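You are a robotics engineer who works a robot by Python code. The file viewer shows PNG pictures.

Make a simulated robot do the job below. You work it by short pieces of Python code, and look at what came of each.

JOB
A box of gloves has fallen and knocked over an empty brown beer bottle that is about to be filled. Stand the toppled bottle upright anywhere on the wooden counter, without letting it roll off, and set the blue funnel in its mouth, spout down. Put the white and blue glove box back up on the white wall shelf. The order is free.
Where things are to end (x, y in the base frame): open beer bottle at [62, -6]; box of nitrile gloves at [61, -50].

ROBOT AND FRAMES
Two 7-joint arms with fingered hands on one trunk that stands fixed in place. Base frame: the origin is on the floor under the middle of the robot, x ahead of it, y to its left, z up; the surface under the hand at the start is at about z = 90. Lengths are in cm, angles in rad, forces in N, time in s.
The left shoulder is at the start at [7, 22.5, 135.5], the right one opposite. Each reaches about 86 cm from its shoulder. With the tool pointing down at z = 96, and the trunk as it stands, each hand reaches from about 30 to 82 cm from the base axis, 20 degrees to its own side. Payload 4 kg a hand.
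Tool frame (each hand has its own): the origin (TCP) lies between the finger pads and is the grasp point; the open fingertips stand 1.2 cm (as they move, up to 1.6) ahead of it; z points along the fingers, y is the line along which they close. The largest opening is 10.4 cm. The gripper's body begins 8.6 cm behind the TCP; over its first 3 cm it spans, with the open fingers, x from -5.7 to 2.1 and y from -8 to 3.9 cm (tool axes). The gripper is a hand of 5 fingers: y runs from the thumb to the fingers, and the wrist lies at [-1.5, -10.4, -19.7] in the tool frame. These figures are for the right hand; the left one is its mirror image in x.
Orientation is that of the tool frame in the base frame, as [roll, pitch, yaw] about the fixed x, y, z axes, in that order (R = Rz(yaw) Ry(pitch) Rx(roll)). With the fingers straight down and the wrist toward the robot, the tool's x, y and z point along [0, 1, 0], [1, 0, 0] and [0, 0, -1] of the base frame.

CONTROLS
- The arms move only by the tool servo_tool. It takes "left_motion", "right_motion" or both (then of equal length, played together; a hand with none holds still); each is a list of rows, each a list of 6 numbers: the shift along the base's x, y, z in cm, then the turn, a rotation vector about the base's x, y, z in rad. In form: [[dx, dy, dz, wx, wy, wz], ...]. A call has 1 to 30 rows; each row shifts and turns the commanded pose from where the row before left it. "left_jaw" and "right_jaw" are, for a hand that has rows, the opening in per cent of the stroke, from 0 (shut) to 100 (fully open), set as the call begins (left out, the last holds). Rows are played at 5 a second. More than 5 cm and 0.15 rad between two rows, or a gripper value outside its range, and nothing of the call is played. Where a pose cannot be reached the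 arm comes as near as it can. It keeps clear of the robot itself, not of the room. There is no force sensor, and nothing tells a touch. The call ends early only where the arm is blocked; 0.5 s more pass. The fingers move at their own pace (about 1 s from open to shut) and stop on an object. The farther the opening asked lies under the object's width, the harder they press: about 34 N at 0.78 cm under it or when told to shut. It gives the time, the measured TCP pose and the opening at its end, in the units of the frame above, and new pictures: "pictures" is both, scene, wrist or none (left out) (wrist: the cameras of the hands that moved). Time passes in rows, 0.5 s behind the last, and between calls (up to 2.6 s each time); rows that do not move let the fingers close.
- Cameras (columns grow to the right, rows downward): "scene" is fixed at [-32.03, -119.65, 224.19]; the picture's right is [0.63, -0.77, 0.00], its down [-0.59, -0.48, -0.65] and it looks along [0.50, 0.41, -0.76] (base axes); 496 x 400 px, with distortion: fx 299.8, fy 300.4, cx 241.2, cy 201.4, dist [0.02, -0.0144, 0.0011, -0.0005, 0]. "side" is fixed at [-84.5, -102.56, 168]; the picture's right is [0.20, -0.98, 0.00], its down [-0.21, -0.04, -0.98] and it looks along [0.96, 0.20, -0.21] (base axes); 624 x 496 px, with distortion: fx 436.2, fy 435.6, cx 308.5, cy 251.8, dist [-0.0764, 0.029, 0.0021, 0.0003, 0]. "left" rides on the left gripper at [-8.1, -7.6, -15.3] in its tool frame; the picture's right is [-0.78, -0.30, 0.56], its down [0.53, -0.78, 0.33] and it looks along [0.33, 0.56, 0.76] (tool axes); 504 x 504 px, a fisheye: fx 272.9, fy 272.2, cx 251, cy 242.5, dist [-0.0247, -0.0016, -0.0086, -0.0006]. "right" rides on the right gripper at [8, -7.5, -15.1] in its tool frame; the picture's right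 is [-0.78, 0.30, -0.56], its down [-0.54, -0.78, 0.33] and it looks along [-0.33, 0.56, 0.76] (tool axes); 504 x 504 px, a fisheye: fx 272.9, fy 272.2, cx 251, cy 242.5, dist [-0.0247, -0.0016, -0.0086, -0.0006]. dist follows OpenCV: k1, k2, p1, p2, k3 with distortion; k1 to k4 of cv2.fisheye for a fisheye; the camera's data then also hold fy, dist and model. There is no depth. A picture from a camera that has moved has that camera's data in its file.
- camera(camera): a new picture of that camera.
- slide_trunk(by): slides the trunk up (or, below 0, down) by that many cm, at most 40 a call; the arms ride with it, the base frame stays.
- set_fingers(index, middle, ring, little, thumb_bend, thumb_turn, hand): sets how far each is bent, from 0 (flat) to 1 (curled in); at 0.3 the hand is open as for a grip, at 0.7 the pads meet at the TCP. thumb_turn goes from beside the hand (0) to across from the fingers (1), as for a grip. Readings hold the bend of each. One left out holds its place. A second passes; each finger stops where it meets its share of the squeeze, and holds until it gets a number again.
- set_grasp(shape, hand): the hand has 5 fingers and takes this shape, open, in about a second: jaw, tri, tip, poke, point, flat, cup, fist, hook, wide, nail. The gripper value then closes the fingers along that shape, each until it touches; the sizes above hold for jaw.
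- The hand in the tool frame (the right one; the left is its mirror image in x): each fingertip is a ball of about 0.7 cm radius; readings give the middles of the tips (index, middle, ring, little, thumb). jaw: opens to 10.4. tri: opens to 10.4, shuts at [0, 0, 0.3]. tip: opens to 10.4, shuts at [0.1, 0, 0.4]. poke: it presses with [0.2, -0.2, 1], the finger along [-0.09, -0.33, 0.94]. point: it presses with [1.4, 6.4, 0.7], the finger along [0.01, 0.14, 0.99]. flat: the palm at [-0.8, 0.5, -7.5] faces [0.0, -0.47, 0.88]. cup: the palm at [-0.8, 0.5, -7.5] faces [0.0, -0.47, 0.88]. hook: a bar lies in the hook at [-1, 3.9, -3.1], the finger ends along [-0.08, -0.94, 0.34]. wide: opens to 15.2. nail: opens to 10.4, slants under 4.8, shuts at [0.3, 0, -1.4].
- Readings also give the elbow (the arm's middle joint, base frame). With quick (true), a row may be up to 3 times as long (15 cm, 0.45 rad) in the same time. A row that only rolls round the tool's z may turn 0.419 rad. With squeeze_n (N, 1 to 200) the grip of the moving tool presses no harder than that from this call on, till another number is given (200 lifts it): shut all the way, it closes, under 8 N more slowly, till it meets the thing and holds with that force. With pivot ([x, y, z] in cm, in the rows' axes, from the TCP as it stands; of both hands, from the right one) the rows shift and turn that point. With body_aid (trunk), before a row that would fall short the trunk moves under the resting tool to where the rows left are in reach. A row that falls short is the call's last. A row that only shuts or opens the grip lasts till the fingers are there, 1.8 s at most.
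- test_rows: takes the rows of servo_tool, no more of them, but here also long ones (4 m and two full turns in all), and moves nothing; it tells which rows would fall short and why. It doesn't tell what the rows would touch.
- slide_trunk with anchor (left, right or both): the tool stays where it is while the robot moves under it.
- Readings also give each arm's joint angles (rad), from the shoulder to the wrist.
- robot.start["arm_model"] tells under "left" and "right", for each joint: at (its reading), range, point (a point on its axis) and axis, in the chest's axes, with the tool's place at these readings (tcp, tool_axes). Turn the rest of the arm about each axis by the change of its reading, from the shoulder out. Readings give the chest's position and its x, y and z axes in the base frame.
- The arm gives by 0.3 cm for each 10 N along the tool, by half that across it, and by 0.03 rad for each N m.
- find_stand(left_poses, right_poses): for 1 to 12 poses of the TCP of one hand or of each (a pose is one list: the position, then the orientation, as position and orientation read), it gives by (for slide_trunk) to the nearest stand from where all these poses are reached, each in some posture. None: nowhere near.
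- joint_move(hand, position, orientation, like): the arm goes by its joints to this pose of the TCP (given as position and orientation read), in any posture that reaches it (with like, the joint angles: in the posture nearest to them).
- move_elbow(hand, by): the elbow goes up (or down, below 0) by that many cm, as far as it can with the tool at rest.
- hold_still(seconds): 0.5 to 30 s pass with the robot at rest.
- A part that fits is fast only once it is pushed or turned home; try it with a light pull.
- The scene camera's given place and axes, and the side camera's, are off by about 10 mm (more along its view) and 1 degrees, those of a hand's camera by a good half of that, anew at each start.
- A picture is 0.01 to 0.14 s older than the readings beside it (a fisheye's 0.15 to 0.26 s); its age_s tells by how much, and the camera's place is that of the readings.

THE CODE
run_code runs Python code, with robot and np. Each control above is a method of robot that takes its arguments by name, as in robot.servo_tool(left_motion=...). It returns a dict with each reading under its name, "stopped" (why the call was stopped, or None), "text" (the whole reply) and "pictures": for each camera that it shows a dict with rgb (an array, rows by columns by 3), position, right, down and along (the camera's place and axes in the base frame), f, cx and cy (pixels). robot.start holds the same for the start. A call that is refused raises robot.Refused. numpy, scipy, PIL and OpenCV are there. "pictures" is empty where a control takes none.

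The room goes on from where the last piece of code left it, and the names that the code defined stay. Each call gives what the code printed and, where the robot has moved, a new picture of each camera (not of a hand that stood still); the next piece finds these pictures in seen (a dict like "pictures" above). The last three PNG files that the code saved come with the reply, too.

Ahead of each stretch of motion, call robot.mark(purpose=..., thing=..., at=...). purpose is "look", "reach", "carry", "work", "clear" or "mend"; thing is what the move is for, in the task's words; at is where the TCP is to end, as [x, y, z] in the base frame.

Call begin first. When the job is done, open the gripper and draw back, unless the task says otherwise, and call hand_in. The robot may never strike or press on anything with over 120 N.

Request:
begin()

```text
The code runs in /workdir/runs/start0.
time_s: 0.0
left_position: [37.22, -2.65, 166.63]
left_orientation: [-3.142, 0.0, 1.571]
left_finger_gap: 10.35
left_shape: jaw
left_bend: [0.3, 0.3, 0.3, 0.3, 0.3, 0.97]
left_fingertips: [[-0.61, 5.81, 0.28], [1.1, 5.88, 0.35], [2.82, 6.05, 0.04], [4.32, 5.68, -1.88], [-0.03, -5.94, 0.18]]
left_joint angles: [2.698, 0.019, -1.414, 0.899, -1.271, 1.986, -2.159]
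left_elbow: [21.09, 21.22, 165.31]
right_position: [32.67, -40.69, 165.81]
right_orientation: [-3.141, 0.001, 1.572]
right_finger_gap: 10.35
right_shape: jaw
right_bend: [0.3, 0.3, 0.3, 0.3, 0.3, 0.97]
right_fingertips: [[0.6, 5.78, 0.33], [-1.13, 5.83, 0.39], [-2.8, 5.9, 0.04], [-4.31, 5.71, -1.9], [-0.04, -5.89, 0.16]]
right_joint angles: [0.218, 2.436, 0.517, 1.15, 2.316, -1.792, 0.08]
right_elbow: [2.85, -43.26, 160.98]
trunk travel left (down, up): [-85.0, 9.0]
chest position: [0.02, -0.02, 135.42]
chest axes: [[1.0, 0.0002, -0.0001], [-0.0002, 1.0, 0.0002], [0.0001, -0.0002, 1.0]]
at 0 s; pictures: scene, right, left, side
```

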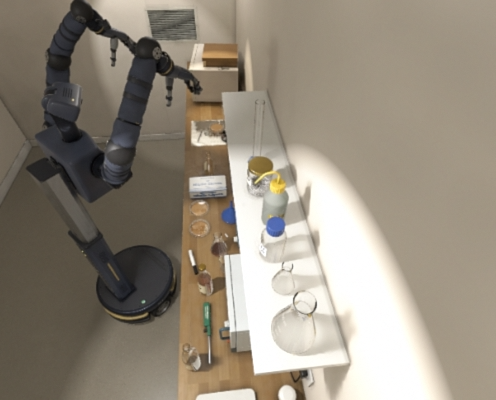

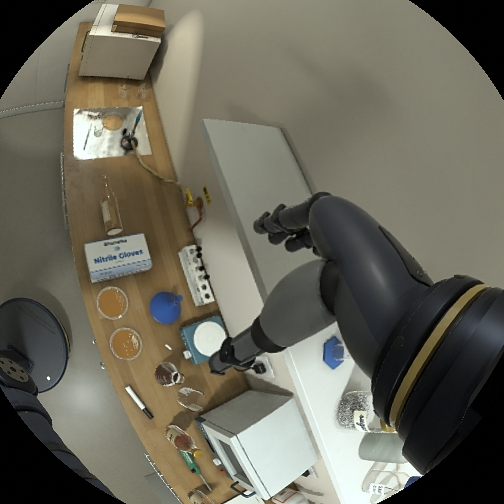

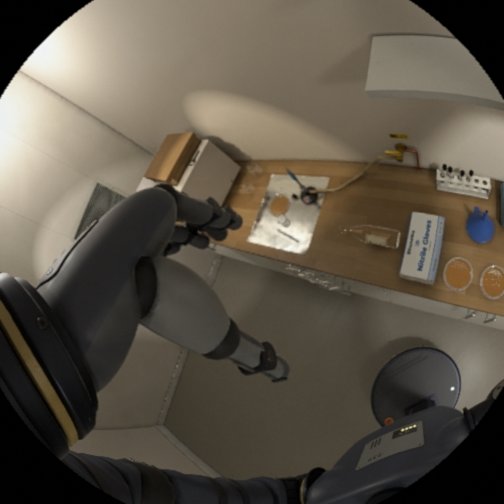

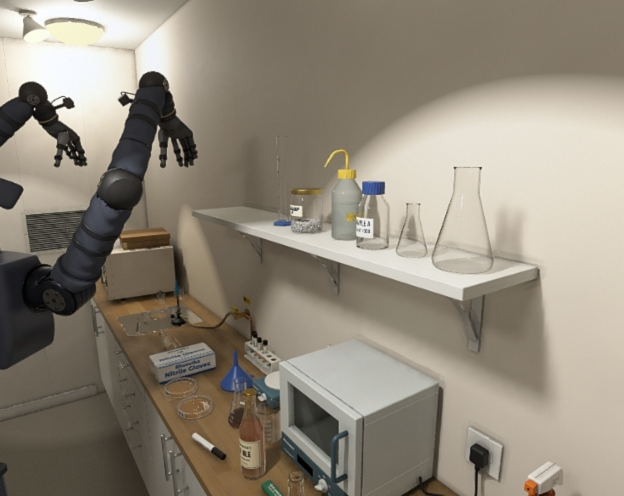

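```python
import numpy as np, cv2, json
from PIL import Image
S=robot.start
print(S.keys())
for k,v in S['pictures'].items():
    print(k,{a:(b if a!='rgb' else b.shape) for a,b in v.items()})
print(S['arm_model'])
def crop(pic,x0,y0,x1,y1,s,name):
    im=Image.fromarray(np.asarray(pic['rgb']).astype(np.uint8)).crop((x0,y0,x1,y1)).resize(((x1-x0)*s,(y1-y0)*s),Image.BICUBIC)
    im.save(name); return im
P0=S['pictures']
crop(P0['right'],50,130,270,400,4,'r.png')
crop(P0['left'],300,120,504,330,5,'l.png')
crop(P0['side'],110,280,330,496,5,'s.png')
```

```text
dict_keys(['stopped', 'text', 'time_s', 'left_position', 'left_orientation', 'left_finger_gap', 'left_shape', 'left_bend', 'left_fingertips', 'left_joint angles', 'left_elbow', 'right_position', 'right_orientation', 'right_finger_gap', 'right_shape', 'right_bend', 'right_fingertips', 'right_joint angles', 'right_elbow', 'trunk travel left (down, up)', 'chest position', 'chest axes', 'pictures', 'arm_model'])
scene {'position': array([ -32.03, -119.65,  224.19]), 'right': array([ 0.6328, -0.7743,  0.    ]), 'down': array([-0.5891, -0.4814, -0.649 ]), 'along': array([ 0.5025,  0.4107, -0.7608]), 'f': 299.8, 'cx': 241.2, 'cy': 201.4, 'fy': 300.4, 'dist': array([ 0.02  , -0.0144,  0.0011, -0.0005,  0.    ]), 'model': 'radial', 'age_s': 0.025, 'rgb': (400, 496, 3)}
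right {'position': array([ 25.04, -32.83, 180.9 ]), 'right': array([ 0.2971, -0.7759,  0.5566]), 'down': array([-0.7762, -0.5357, -0.3326]), 'along': array([ 0.5563, -0.3331, -0.7613]), 'f': 272.9, 'cx': 251.0, 'cy': 242.5, 'fy': 272.2, 'dist': array([-0.0247, -0.0016, -0.0086, -0.0006]), 'model': 'fisheye', 'age_s': 0.181, 'rgb': (504, 504, 3)}
left {'position': array([ 29.52, -10.76, 181.91]), 'right': array([-0.2948, -0.7773, -0.5558]), 'down': array([-0.7778,  0.533 , -0.333 ]), 'along': array([ 0.555 ,  0.3342, -0.7618]), 'f': 272.9, 'cx': 251.0, 'cy': 242.5, 'fy': 272.2, 'dist': array([-0.0247, -0.0016, -0.0086, -0.0006]), 'model': 'fisheye', 'age_s': 0.174, 'rgb': (504, 504, 3)}
side {'position': array([ -84.5 , -102.56,  168.  ]), 'right': array([ 0.2037, -0.979 ,  0.    ]), 'down': array([-0.2068, -0.043 , -0.9774]), 'along': array([ 0.9569,  0.1991, -0.2113]), 'f': 436.2, 'cx': 308.5, 'cy': 251.8, 'fy': 435.6, 'dist': array([-0.0764,  0.029 ,  0.0021,  0.0003,  0.    ]), 'model': 'radial', 'age_s': 0.029, 'rgb': (496, 624, 3)}
{'left': {'at': [2.69845, 0.0192, -1.41441, 0.89815, -1.26973, 1.98636, -2.15932], 'range': [[-1.15192, 2.96706], [-0.40143, 2.56563], [-2.56563, 2.56563], [0.03491, 2.51327], [-2.86234, 2.86234], [-2.00713, 2.00713], [-3.00197, 3.00197]], 'point': [[6.98, 15.52, 0.0], [6.98, 22.52, 0.0], [11.23, 22.72, 8.95], [20.86, 21.19, 29.98], [23.32, 14.91, 37.52], [26.76, -1.12, 50.77], [30.07, -1.12, 46.38]], 'axis': [[0.0, -1.0, 0.0002], [-0.9034, 0.0001, 0.4287], [-0.4286, -0.0194, -0.9033], [0.8937, -0.1558, -0.4208], [-0.1633, 0.7604, -0.6286], [0.6641, 0.5559, 0.5], [-0.6016, 0.0002, 0.7988]], 'slides': [False, False, False, False, False, False, False], 'tcp': [37.2, -2.63, 31.05], 'tool_axes': [[-0.0006, 1.0, -0.0008], [1.0, 0.0006, -0.0003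], [-0.0003, -0.0008, -1.0]]}, 'right': {'at': [0.21747, 2.43683, 0.51697, 1.14965, 2.31535, -1.79228, 0.08063], 'range': [[-1.15192, 2.96706], [-0.40143, 2.56563], [-2.56563, 2.56563], [0.03491, 2.51327], [-2.86234, 2.86234], [-2.00713, 2.00713], [-3.00197, 3.00197]], 'point': [[6.98, -15.48, 0.01], [6.98, -22.48, 0.01], [5.36, -28.89, 7.38], [3.11, -43.1, 25.56], [8.57, -43.8, 34.06], [22.15, -42.14, 50.09], [25.46, -42.14, 45.7]], 'axis': [[0.0, -1.0, 0.0002], [-0.9764, 0.0, -0.2159], [-0.1645, -0.6477, 0.744], [-0.6042, 0.6623, 0.443], [0.6443, 0.0789, 0.7607], [0.0646, -0.9967, 0.0487], [0.6019, 0.0, -0.7986]], 'slides': [False, False, False, False, False, False, False], 'tcp': [32.59, -40.64, 30.37], 'tool_axes': [[-0.0002, 1.0, -0.0002], [1.0, 0.0002, 0.0001], [0.0001, -0.0002, -1.0]]}}
at 0 s; pictures: r.png, l.png, s.png
```

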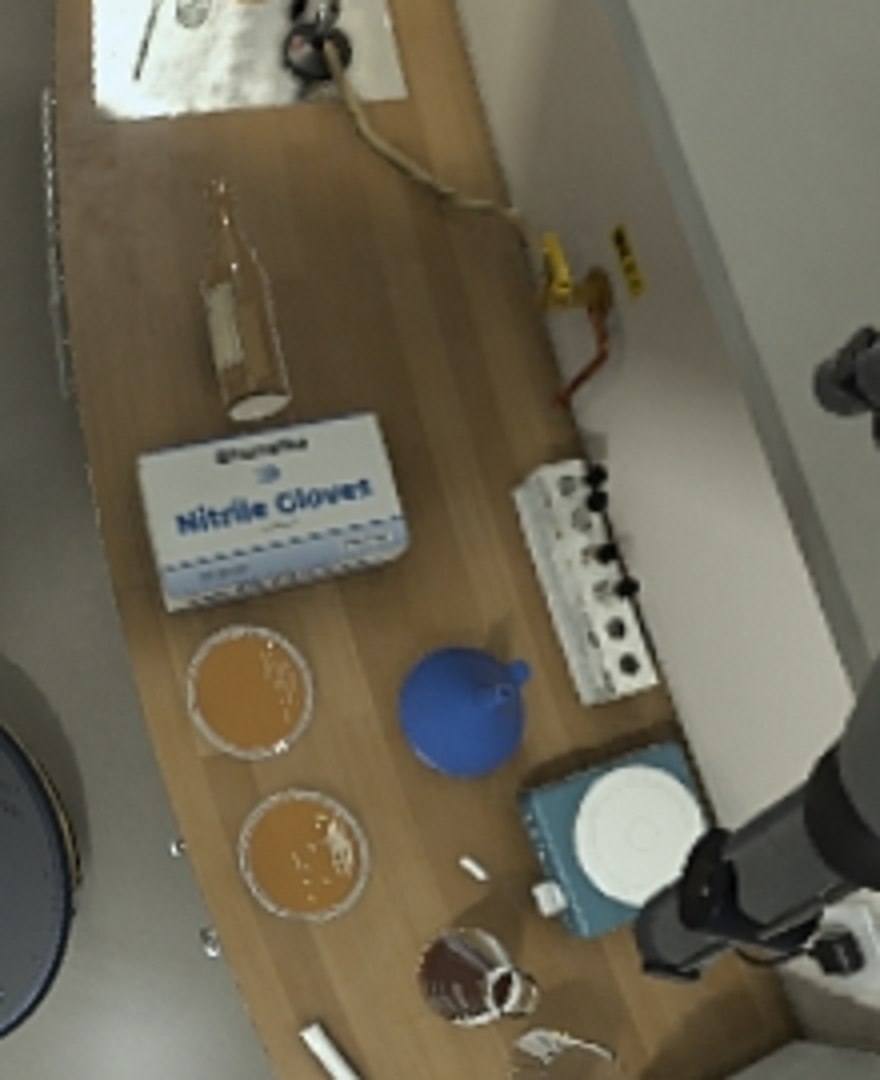

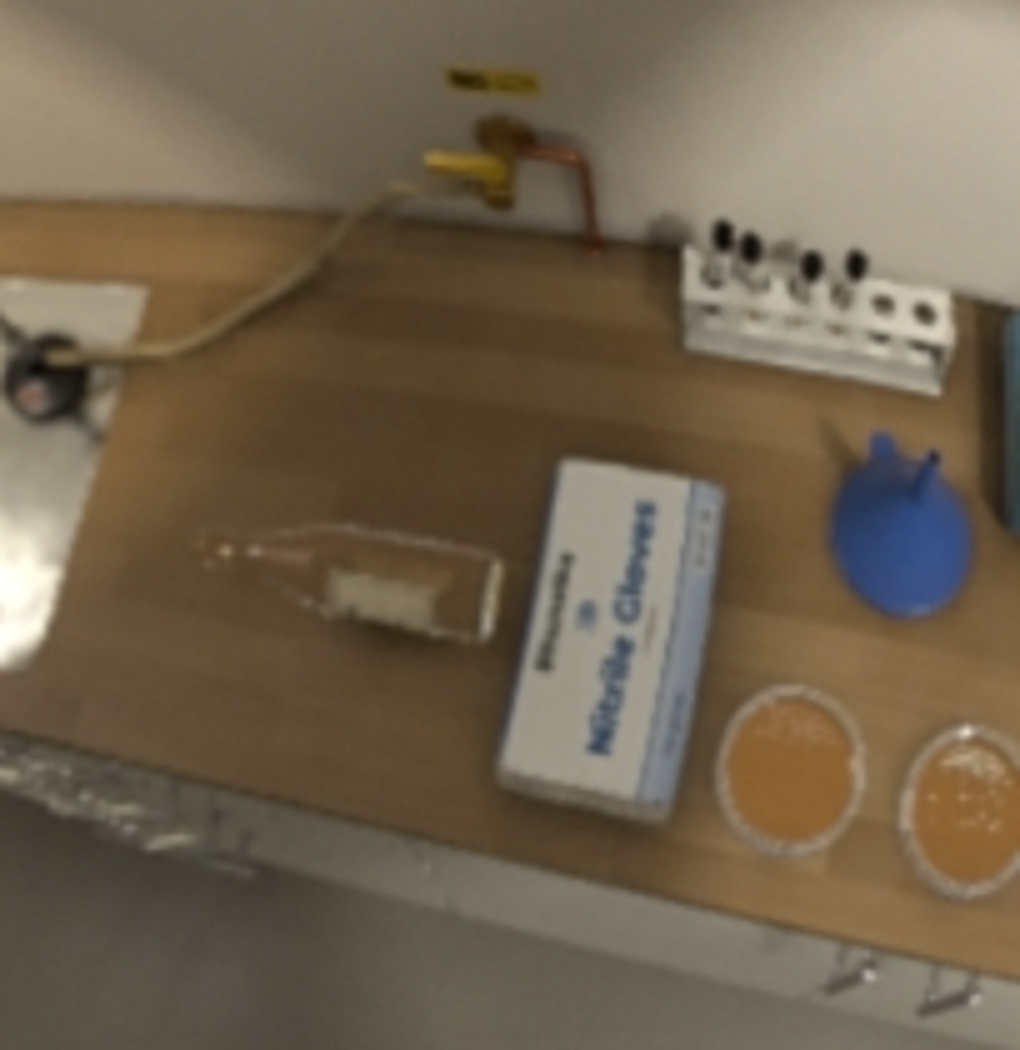

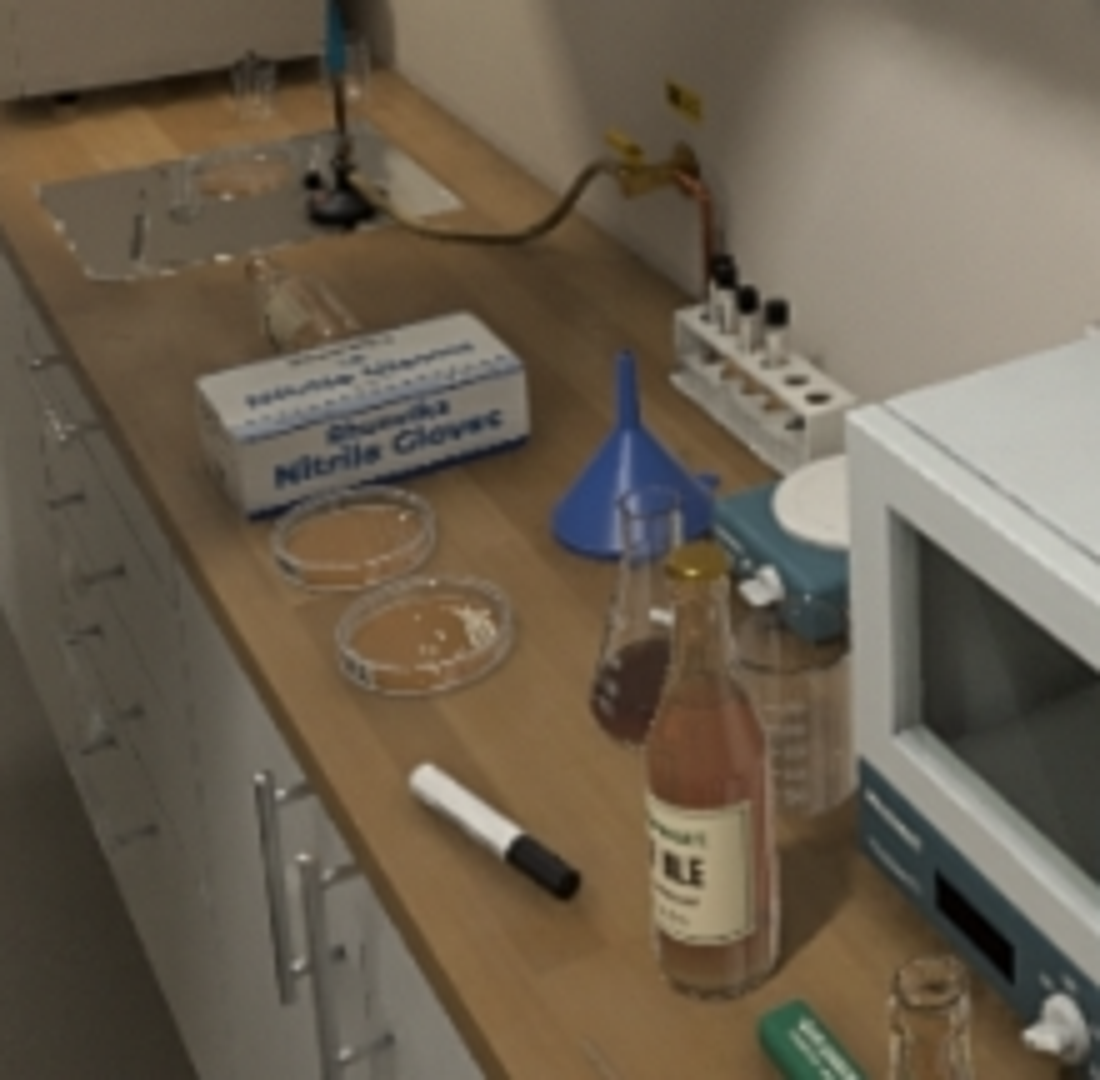

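```python
from scipy.spatial.transform import Rotation as Rot
from scipy.optimize import least_squares
np.set_printoptions(precision=2,suppress=True,linewidth=150)
def camR(p): return np.array([p['right'],p['down'],p['along']],float)
def proj(p,X):
    X=np.asarray(X,float); sh=X.shape[:-1]; X=X.reshape(-1,3)
    c=(X-np.asarray(p['position']))@camR(p).T
    d=p['dist']
    if p['model']=='fisheye':
        r=np.hypot(c[:,0],c[:,1]); th=np.arctan2(r,c[:,2])
        td=th*(1+d[0]*th**2+d[1]*th**4+d[2]*th**6+d[3]*th**8)
        td=np.where(th>1.35,10,td)
        x=c[:,0]/np.maximum(r,1e-9)*td; y=c[:,1]/np.maximum(r,1e-9)*td
    else:
        a=c[:,0]/c[:,2]; b=c[:,1]/c[:,2]; r2=a*a+b*b
        k=1+d[0]*r2+d[1]*r2**2+d[4]*r2**3
        x=a*k+2*d[2]*a*b+d[3]*(r2+2*a*a); y=b*k+d[2]*(r2+2*b*b)+2*d[3]*a*b
        bad=(c[:,2]<=0)|(r2>2.5); x=np.where(bad,10,x)
    return np.stack([p['f']*x+p['cx'],p['fy']*y+p['cy']],-1).reshape(sh+(2,))
def ray(p,u,v):
    K=np.array([[p['f'],0,p['cx']],[0,p['fy'],p['cy']],[0,0,1.]])
    if p['model']=='fisheye':
        x=(u-p['cx'])/p['f']; y=(v-p['cy'])/p['fy']; td=np.hypot(x,y); d=p['dist']; th=td
        for _ in range(30):
            f=th*(1+d[0]*th**2+d[1]*th**4+d[2]*th**6+d[3]*th**8)-td
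            g=1+3*d[0]*th**2+5*d[1]*th**4+7*d[2]*th**6+9*d[3]*th**8
            th-=f/g
        c=np.array([x/max(td,1e-9)*np.sin(th),y/max(td,1e-9)*np.sin(th),np.cos(th)])
    else:
        q=cv2.undistortPoints(np.array([[[u,v]]],float),K,np.asarray(p['dist'],float))[0,0]
        c=np.array([q[0],q[1],1.]); c/=np.linalg.norm(c)
    return np.asarray(p['position'],float),camR(p).T@c
def onz(p,u,v,z):
    o,d=ray(p,u,v); return o+d*(z-o[2])/d[2]
def tri(obs):
    A=np.zeros((3,3)); b=np.zeros(3)
    for p,u,v in obs:
        o,d=ray(p,u,v); M=np.eye(3)-np.outer(d,d); A+=M; b+=M@o
    X=np.linalg.solve(A,b)
    return X,[np.round(proj(p,X)-[u,v],1) for p,u,v in obs]
def ortho(p,z,xr,yr,s=10,name=None,grid=10):
    # image: columns = -y, rows = -x
    ys=np.arange(yr[1],yr[0],-1/s); xs=np.arange(xr[1],xr[0],-1/s)
    Y,X=np.meshgrid(ys,xs); uv=proj(p,np.stack([X,Y,np.full_like(X,z)],-1)).astype(np.float32)
    im=cv2.remap(np.asarray(p['rgb']).astype(np.uint8),uv[...,0],uv[...,1],cv2.INTER_CUBIC)
    im=np.ascontiguousarray(im)
    if grid:
        ov=im.copy()
        for y in range(int(np.ceil(yr[0]/grid))*grid,int(yr[1])+1,grid):
            c=int((yr[1]-y)*s); cv2.line(ov,(c,0),(c,im.shape[0]),(0,255,0),1); cv2.putText(im,str(y),(c+2,12),0,0.45,(255,255,0),1);cv2.putText(ov,str(y),(c+2,12),0,0.45,(255,255,0),1)
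        for x in range(int(np.ceil(xr[0]/grid))*grid,int(xr[1])+1,grid):
            r=int((xr[1]-x)*s); cv2.line(ov,(0,r),(im.shape[1],r),(0,255,0),1); cv2.putText(im,str(x),(2,r-2),0,0.45,(255,255,0),1);cv2.putText(ov,str(x),(2,r-2),0,0.45,(255,255,0),1)
        im=cv2.addWeighted(im,0.65,ov,0.35,0)
    if name: Image.fromarray(im).save(name)
    return im
ortho(P0['right'],90,(0,110),(-90,50),8,'a.png')
ortho(P0['left'],90,(0,110),(-90,50),8,'b.png')
crop(P0['scene'],160,70,360,400,4,'c.png')
```

```text
at 0 s; pictures: a.png, b.png, c.png
```

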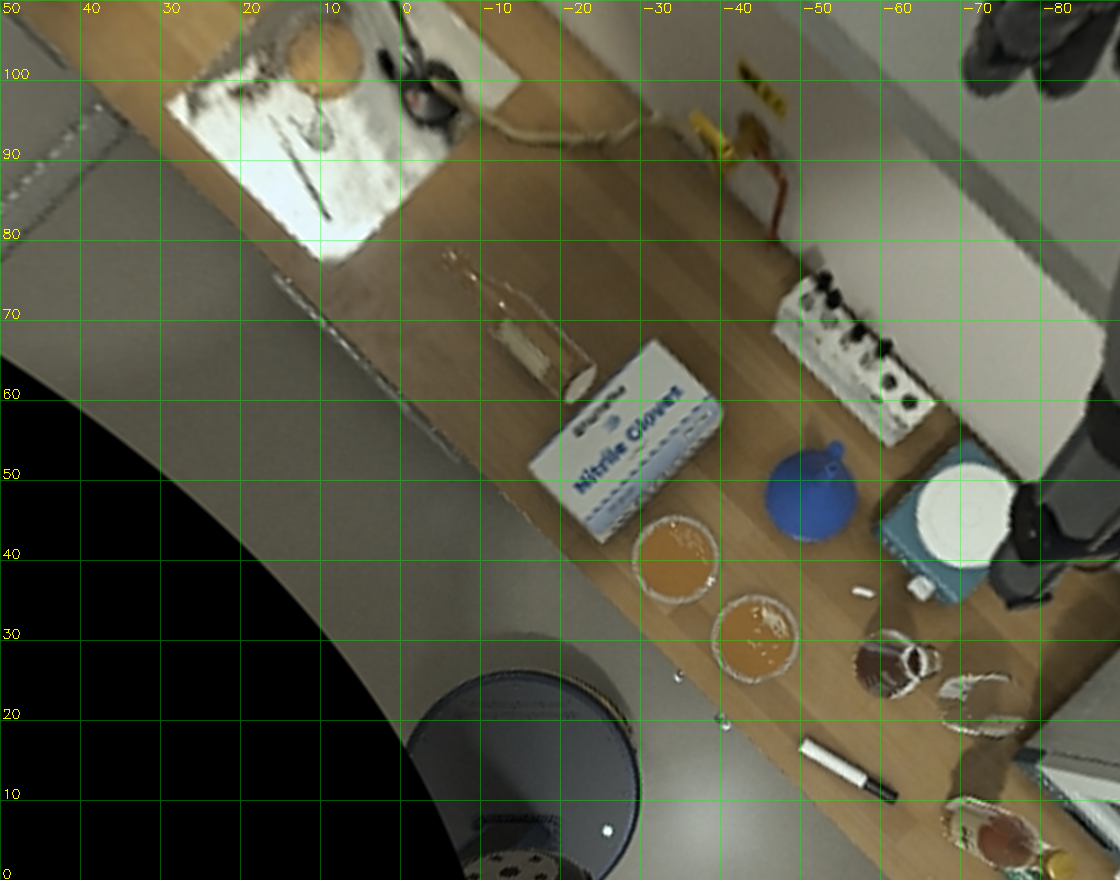

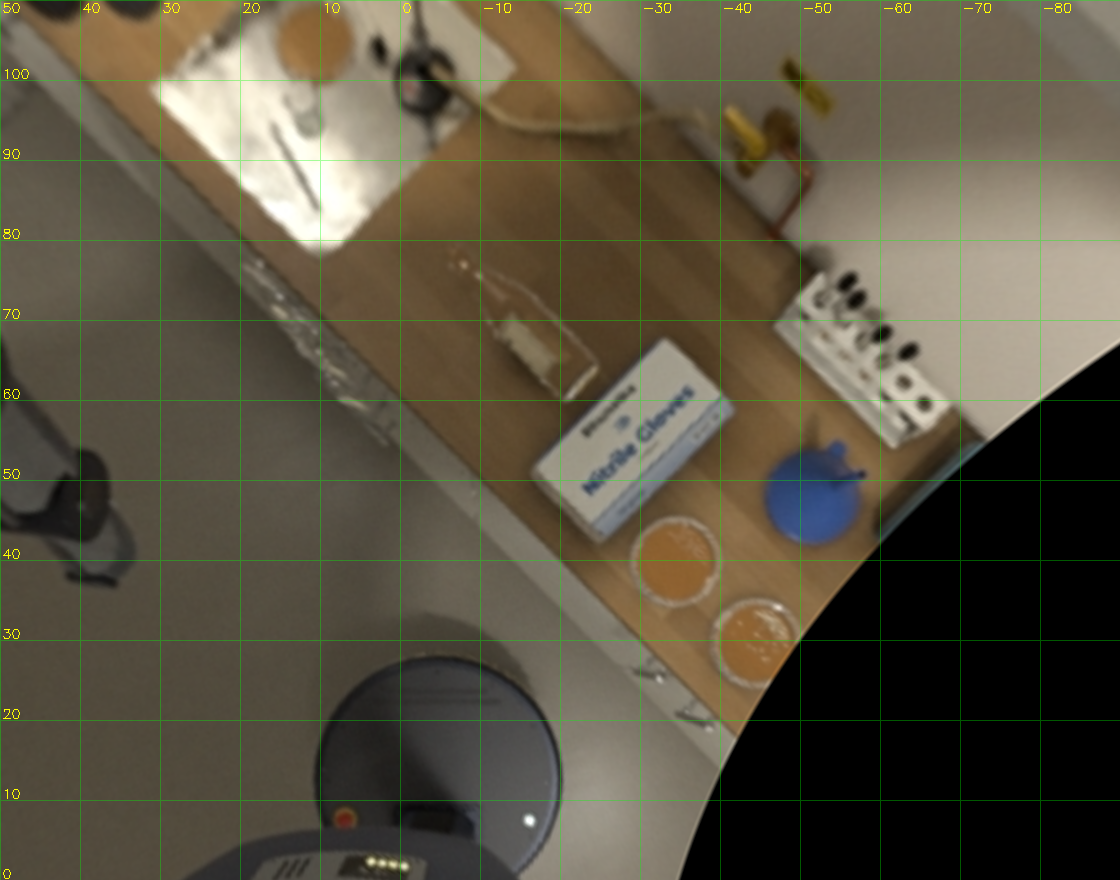

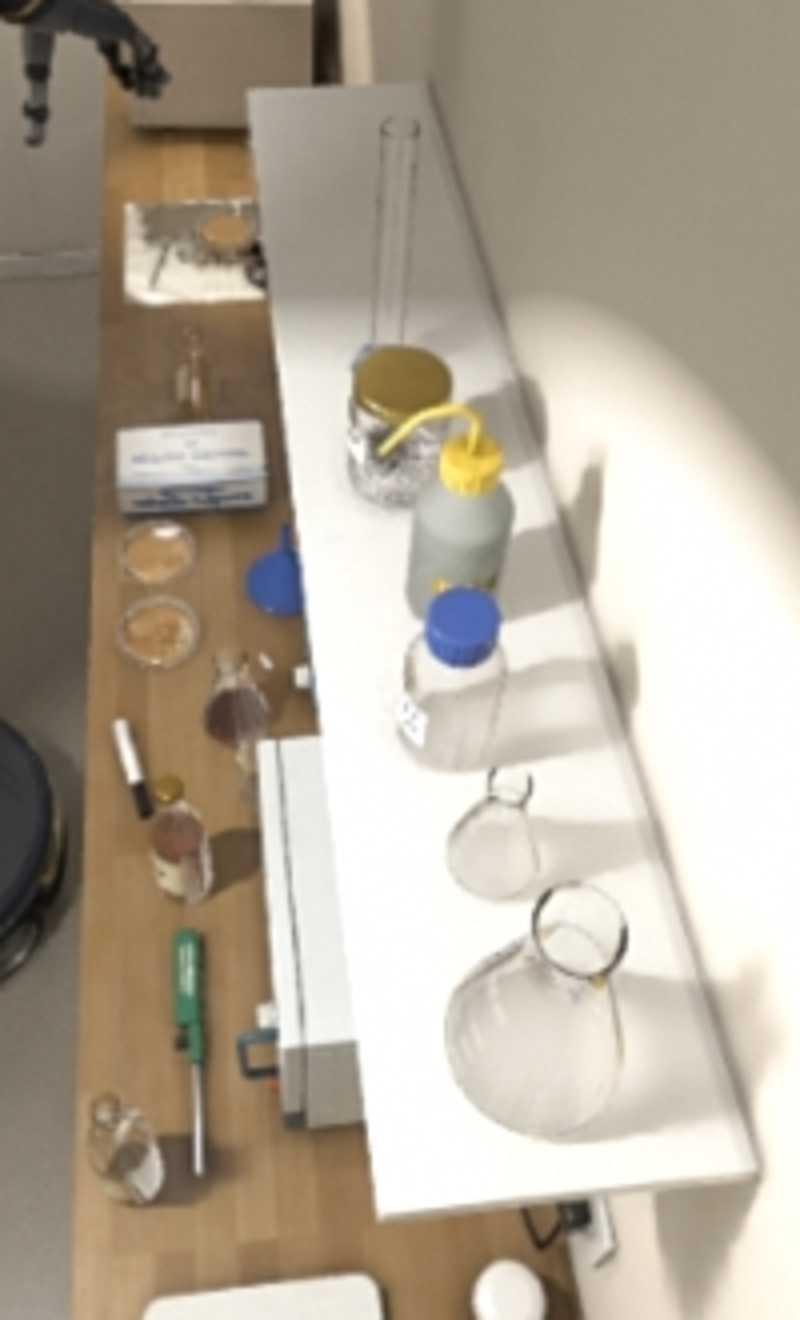

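```python
crop(P0['side'],180,120,400,300,5,'a.png')
crop(P0['right'],180,100,420,460,3,'b.png')
crop(P0['left'],340,10,504,180,6,'c.png')
```

```text
at 0 s; pictures: a.png, b.png, c.png
```

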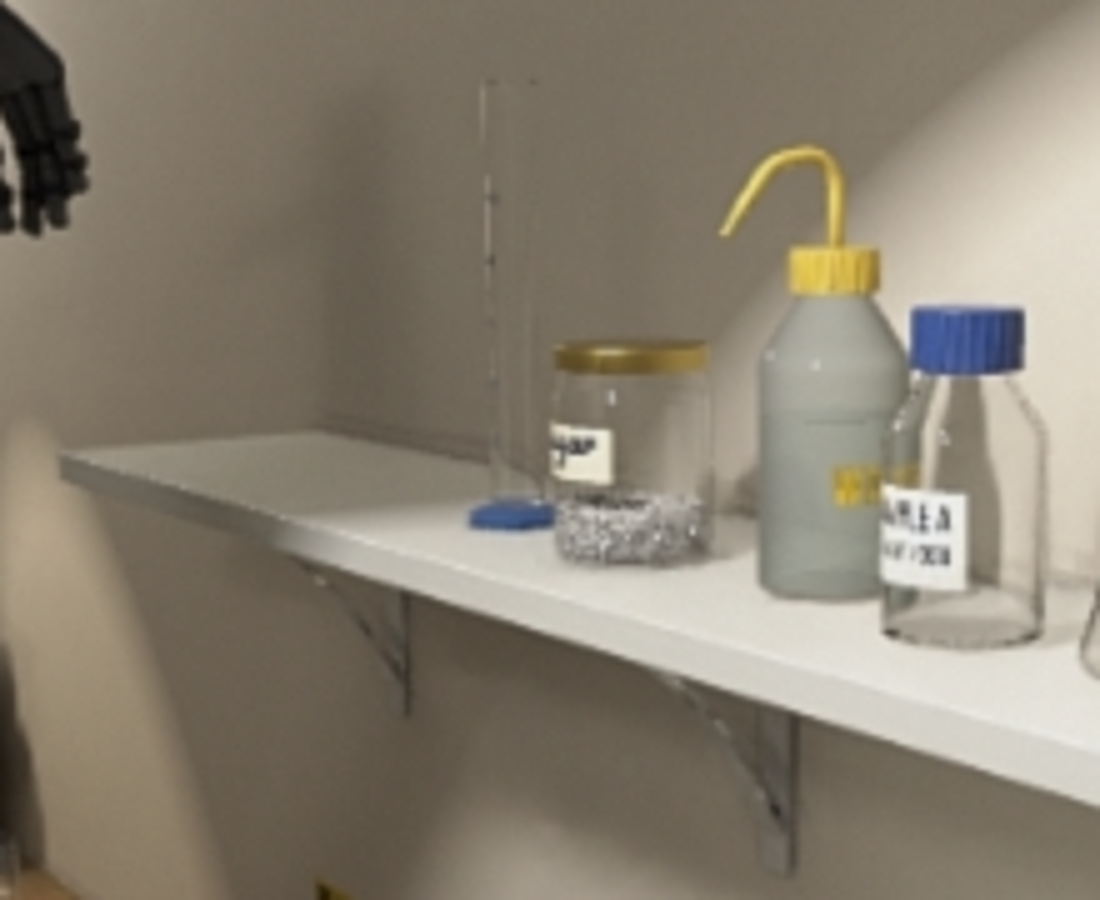

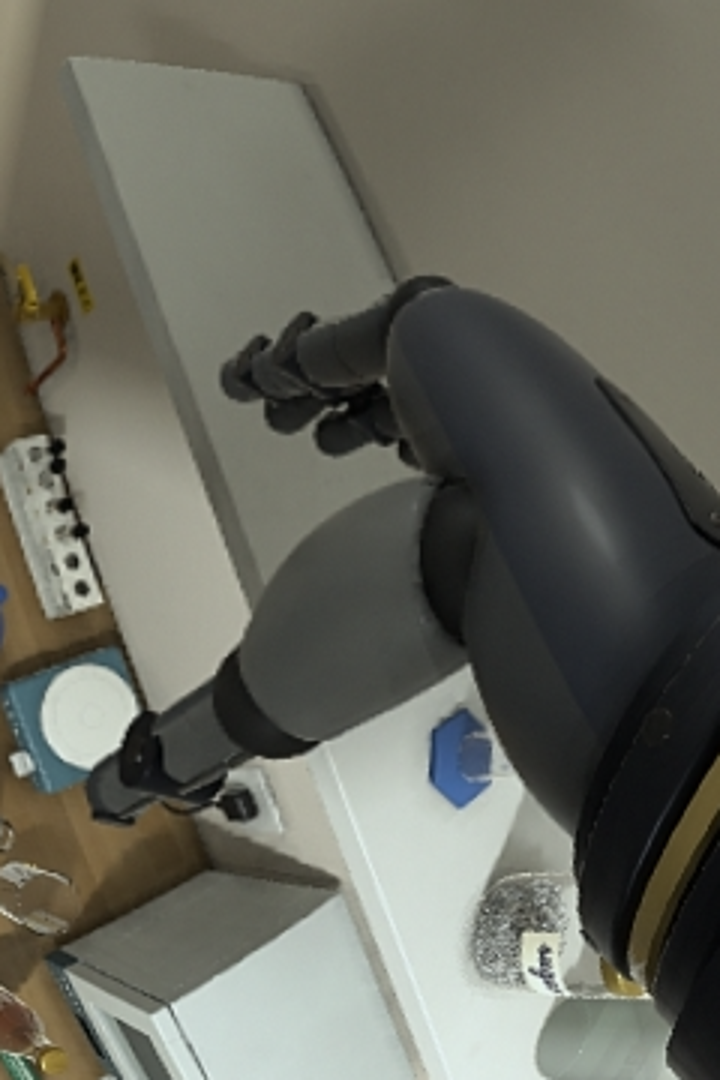

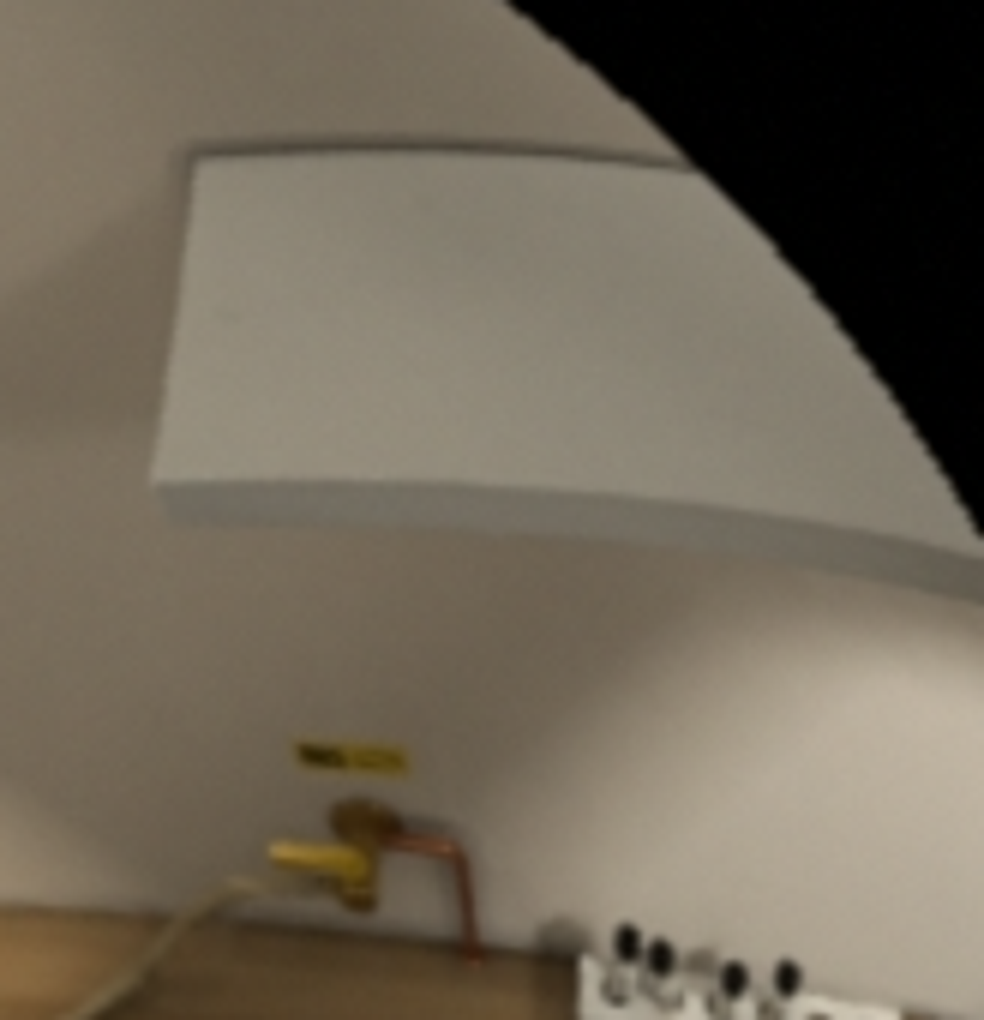

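```python
def cv(x0,y0,s): return lambda X,Y:(x0+(X+.5)/s-.5,y0+(Y+.5)/s-.5)
r=cv(50,130,4); l=cv(300,120,5); sd=cv(110,280,5); sc=cv(160,70,4)
r2=cv(180,100,3); l2=cv(340,10,6); sd2=cv(180,120,5)
obs={
'A':dict(right=r(138,457),left=l(497,772),side=sd(196,380),scene=sc(117,429)),
'B':dict(right=r(374,412),left=l(562,459),side=sd(467,311),scene=sc(261,420)),
'C':dict(right=r(404,524),left=l(724,487),side=sd(525,364),scene=sc(266,479)),
'D':dict(right=r(165,598),left=l(670,810),side=sd(238,440),scene=sc(116,488)),
'ftip':dict(right=r(505,692),left=l(934,457),side=sd(626,352),scene=sc(286,523)),
'sh1':dict(right=r2(69,58),left=l2(151,484),side=sd2(60,453),scene=sc(248,89)),
'sh2':dict(right=r2(301,83),left=l2(196,157),side=sd2(317,430),scene=sc(428,82)),
'sh3':dict(side=(463,289),scene=sc(378,1215)),
'sh4':dict(side=(538,266),scene=sc(757,1168)),
'pen':dict(right=r(311,1029),side=sd(421,773),scene=sc(122,722)),
'cap1':dict(right=r(596,475),left=l(723,235),side=sd(723,266)),
'cap4':dict(right=r(626,587),left=l(856,264),side=sd(777,311)),
'hole6':dict(right=r(629,664),left=l(925,313),side=sd(819,398)),
'label':dict(right=r(629,261),left=l(493,82),side=sd(685,100)),
'pet1':dict(right=r(250,692),left=l(792,770),side=sd(355,530),scene=sc(157,550)),
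'pet2':dict(right=r(304,854),side=sd(426,625),scene=sc(158,630)),
'beercap':dict(right=r2(52,1060),side=sd(697,558),scene=sc(168,788)),
'inc':dict(right=r2(45,958),side=sd(848,412),scene=sc(258,742)),
'foil':dict(right=r(408,97),left=l(148,288),side=sd(462,207)),
'cyl':dict(right=r2(462,757),side=sd2(512,512)),
'cyltop':dict(side=sd2(510,80),scene=sc(400,128)),
}
cams=['right','left','side','scene']
def adj(p,x):
    q=dict(p); Rm=Rot.from_rotvec(x[3:]).as_matrix()
    q['position']=np.asarray(p['position'])+x[:3]
    for k in('right','down','along'): q[k]=Rm@np.asarray(p[k])
    return q
names=list(obs)
X0=np.array([tri([(P0[c],*uv) for c,uv in obs[n].items()])[0] for n in names])
sig={'right':(0.35,0.006),'left':(0.35,0.006),'side':(0.8,0.012),'scene':(0.8,0.012)}
def res(v):
    out=[]; C={c:adj(P0[c],v[6*i:6*i+6]) for i,c in enumerate(cams)}
    X=v[24:].reshape(-1,3)
    for j,n in enumerate(names):
        for c,uv in obs[n].items(): out+=list((proj(C[c],X[j])-uv)/0.5)
    for i,c in enumerate(cams): out+=list(v[6*i:6*i+3]/sig[c][0])+list(v[6*i+3:6*i+6]/sig[c][1])
    return np.array(out)
sol=least_squares(res,np.r_[np.zeros(24),X0.ravel()],loss='soft_l1')
v=sol.x; C0={c:adj(P0[c],v[6*i:6*i+6]) for i,c in enumerate(cams)}
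for i,c in enumerate(cams): print(c,v[6*i:6*i+3],np.degrees(v[6*i+3:6*i+6]))
PT={}
for j,n in enumerate(names):
    X=v[24:].reshape(-1,3)[j]; PT[n]=X
    print(n,X0[j],X,[np.round(proj(C0[c],X)-uv,1).tolist() for c,uv in obs[n].items()])
for a,b in['AB','BC','CD','DA']: d=PT[b]-PT[a]; print(a,b,np.linalg.norm(d),np.degrees(np.arctan2(d[1],d[0])))
d=PT['sh1']-PT['sh3']; print(np.linalg.norm(d),np.degrees(np.arctan2(d[1],d[0])),np.linalg.norm(PT['sh1']-PT['sh2']))
```

```text
right [-0.39  0.26  1.37] [ 0.07  0.06 -0.23]
left [ 0.12 -0.13 -0.59] [0.08 0.05 0.13]
side [ 0.24 -0.12 -0.87] [ 0.15  0.25 -1.01]
scene [ 0.68 -0.37  0.45] [-0.89 -0.6  -0.15]
A [ 48.52 -15.68  97.17] [ 50.19 -16.27  95.18] [[-0.4, -0.1], [0.2, -0.4], [-0.4, -0.0], [0.3, 0.4]]
B [ 63.17 -30.64  97.84] [ 65.36 -31.48  95.46] [[-0.0, -0.0], [-0.1, 0.0], [0.2, -0.1], [-0.2, 0.2]]
C [ 55.66 -38.44  97.31] [ 57.22 -39.61  95.33] [[1.1, 3.6], [-0.9, -0.0], [-0.2, 0.1], [-0.1, -0.6]]
D [ 40.33 -23.84  97.13] [ 41.72 -24.58  95.4 ] [[0.2, -0.0], [0.1, 0.1], [-0.3, 0.1], [0.1, -0.1]]
ftip [ 46.56 -50.1  103.64] [ 48.   -51.37 101.71] [[0.0, -0.1], [-0.0, 0.0], [0.0, -0.1], [-0.1, 0.4]]
sh1 [ 65.44 -27.85 149.1 ] [ 68.45 -28.51 147.42] [[-0.0, -0.4], [0.2, 0.0], [-0.0, 0.0], [0.1, 0.4]]
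sh2 [ 80.56 -42.71 149.16] [ 83.92 -43.99 147.73] [[-0.1, 0.2], [-0.1, -0.0], [0.7, -0.1], [-0.5, -0.1]]
sh3 [ -19.03 -112.65  148.88] [ -17.16 -114.12  147.15] [[0.1, 0.0], [-0.1, -0.1]]
sh4 [  -3.81 -127.66  149.47] [  -1.35 -129.83  147.55] [[-0.3, -0.0], [0.2, 0.3]]
pen [ 15.43 -49.    91.31] [ 16.32 -50.23  90.03] [[-0.5, -0.1], [0.9, -0.1], [-0.5, 0.2]]
cap1 [ 68.57 -49.87 101.32] [ 70.3  -51.17  98.77] [[0.2, 0.1], [-0.1, 0.0], [-0.1, 0.0]]
cap4 [ 61.11 -56.49 101.33] [ 62.45 -57.91  98.93] [[0.2, 0.1], [-0.1, 0.1], [-0.1, 0.0]]
hole6 [ 56.93 -60.92  96.75] [ 58.02 -62.37  94.41] [[0.0, 0.1], [-0.1, 0.2], [0.1, -0.1]]
label [ 83.09 -41.85 109.69] [ 85.86 -43.07 106.88] [[-0.0, -0.1], [0.2, -0.1], [-0.1, 0.2]]
pet1 [ 38.42 -33.26  92.41] [ 39.72 -34.15  90.61] [[-0.0, -0.1], [0.2, -0.0], [-0.1, 0.1], [0.1, -0.1]]
pet2 [ 28.45 -42.88  92.14] [ 29.83 -44.05  90.53] [[-0.1, 0.1], [0.0, 0.0], [0.2, -0.2]]
beercap [  5.95 -69.3  112.41] [  6.4  -70.72 111.71] [[-0.2, 0.1], [0.4, 0.0], [-0.2, -0.3]]
inc [ 17.22 -70.55 111.38] [ 18.86 -72.66 113.08] [[23.9, 0.2], [-8.4, 1.4], [0.5, -7.9]]
foil [ 98.37 -14.2   92.16] [101.78 -14.47  88.96] [[-0.3, -0.4], [0.2, 0.2], [0.4, -0.1]]
cyl [ 38.58 -68.96 149.46] [ 39.01 -71.39 148.33] [[-0.3, 0.0], [0.3, -0.4]]
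cyltop [ 36.2  -70.47 173.86] [ 39.03 -71.55 173.  ] [[-0.0, -0.0], [0.0, 0.0]]
A B 21.488798923790053 -45.07687747965731
B C 11.502727794368864 -135.0479412666303
C D 21.595573781184676 135.88839496874184
D A 11.868224057621122 44.44184100225512
121.0713328658252 44.99838987851335 21.885111446534253
at 0 s; pictures: none, as the robot has not moved
```

```python
def TR(o): return Rot.from_euler('xyz',o).as_matrix()
def tipsW(st,h): return np.array(st[h+'_position'])+np.array(st[h+'_fingertips'])@TR(st[h+'_orientation']).T
def view(pic,x0,y0,x1,y1,s,name=None,pts=None,lines=None,gam=1.0,col=(255,0,0)):
    a=np.asarray(pic['rgb']).astype(np.uint8)
    if gam!=1: a=(255*(a/255.)**gam).astype(np.uint8)
    im=np.array(Image.fromarray(a).crop((x0,y0,x1,y1)).resize(((x1-x0)*s,(y1-y0)*s),Image.BICUBIC))
    f=lambda uv:(int(round((uv[0]-x0+.5)*s-.5)),int(round((uv[1]-y0+.5)*s-.5)))
    if pts is not None:
        for uv in proj(pic,np.asarray(pts).reshape(-1,3)): cv2.drawMarker(im,f(uv),col,cv2.MARKER_CROSS,9,1)
    if lines is not None:
        for L in lines:
            uv=proj(pic,np.asarray(L)); 
            for i in range(len(uv)-1):
                if np.abs(uv[i:i+2]).max()<1500: cv2.line(im,f(uv[i]),f(uv[i+1]),(0,255,0),1,cv2.LINE_AA)
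    if name: Image.fromarray(im).save(name)
    return im
T=np.r_[tipsW(S,'right'),tipsW(S,'left')]
view(P0['side'],40,110,210,185,7,'a.png',T,gam=0.5)
view(P0['scene'],95,25,215,120,8,'b.png',T,gam=0.5)
a=view(P0['right'],190,190,330,390,4,None,T,gam=0.6); b=view(P0['left'],170,190,310,390,4,None,T,gam=0.6)
Image.fromarray(np.hstack([a,b])).save('c.png')
```

```text
at 0 s; pictures: a.png, b.png, c.png
```

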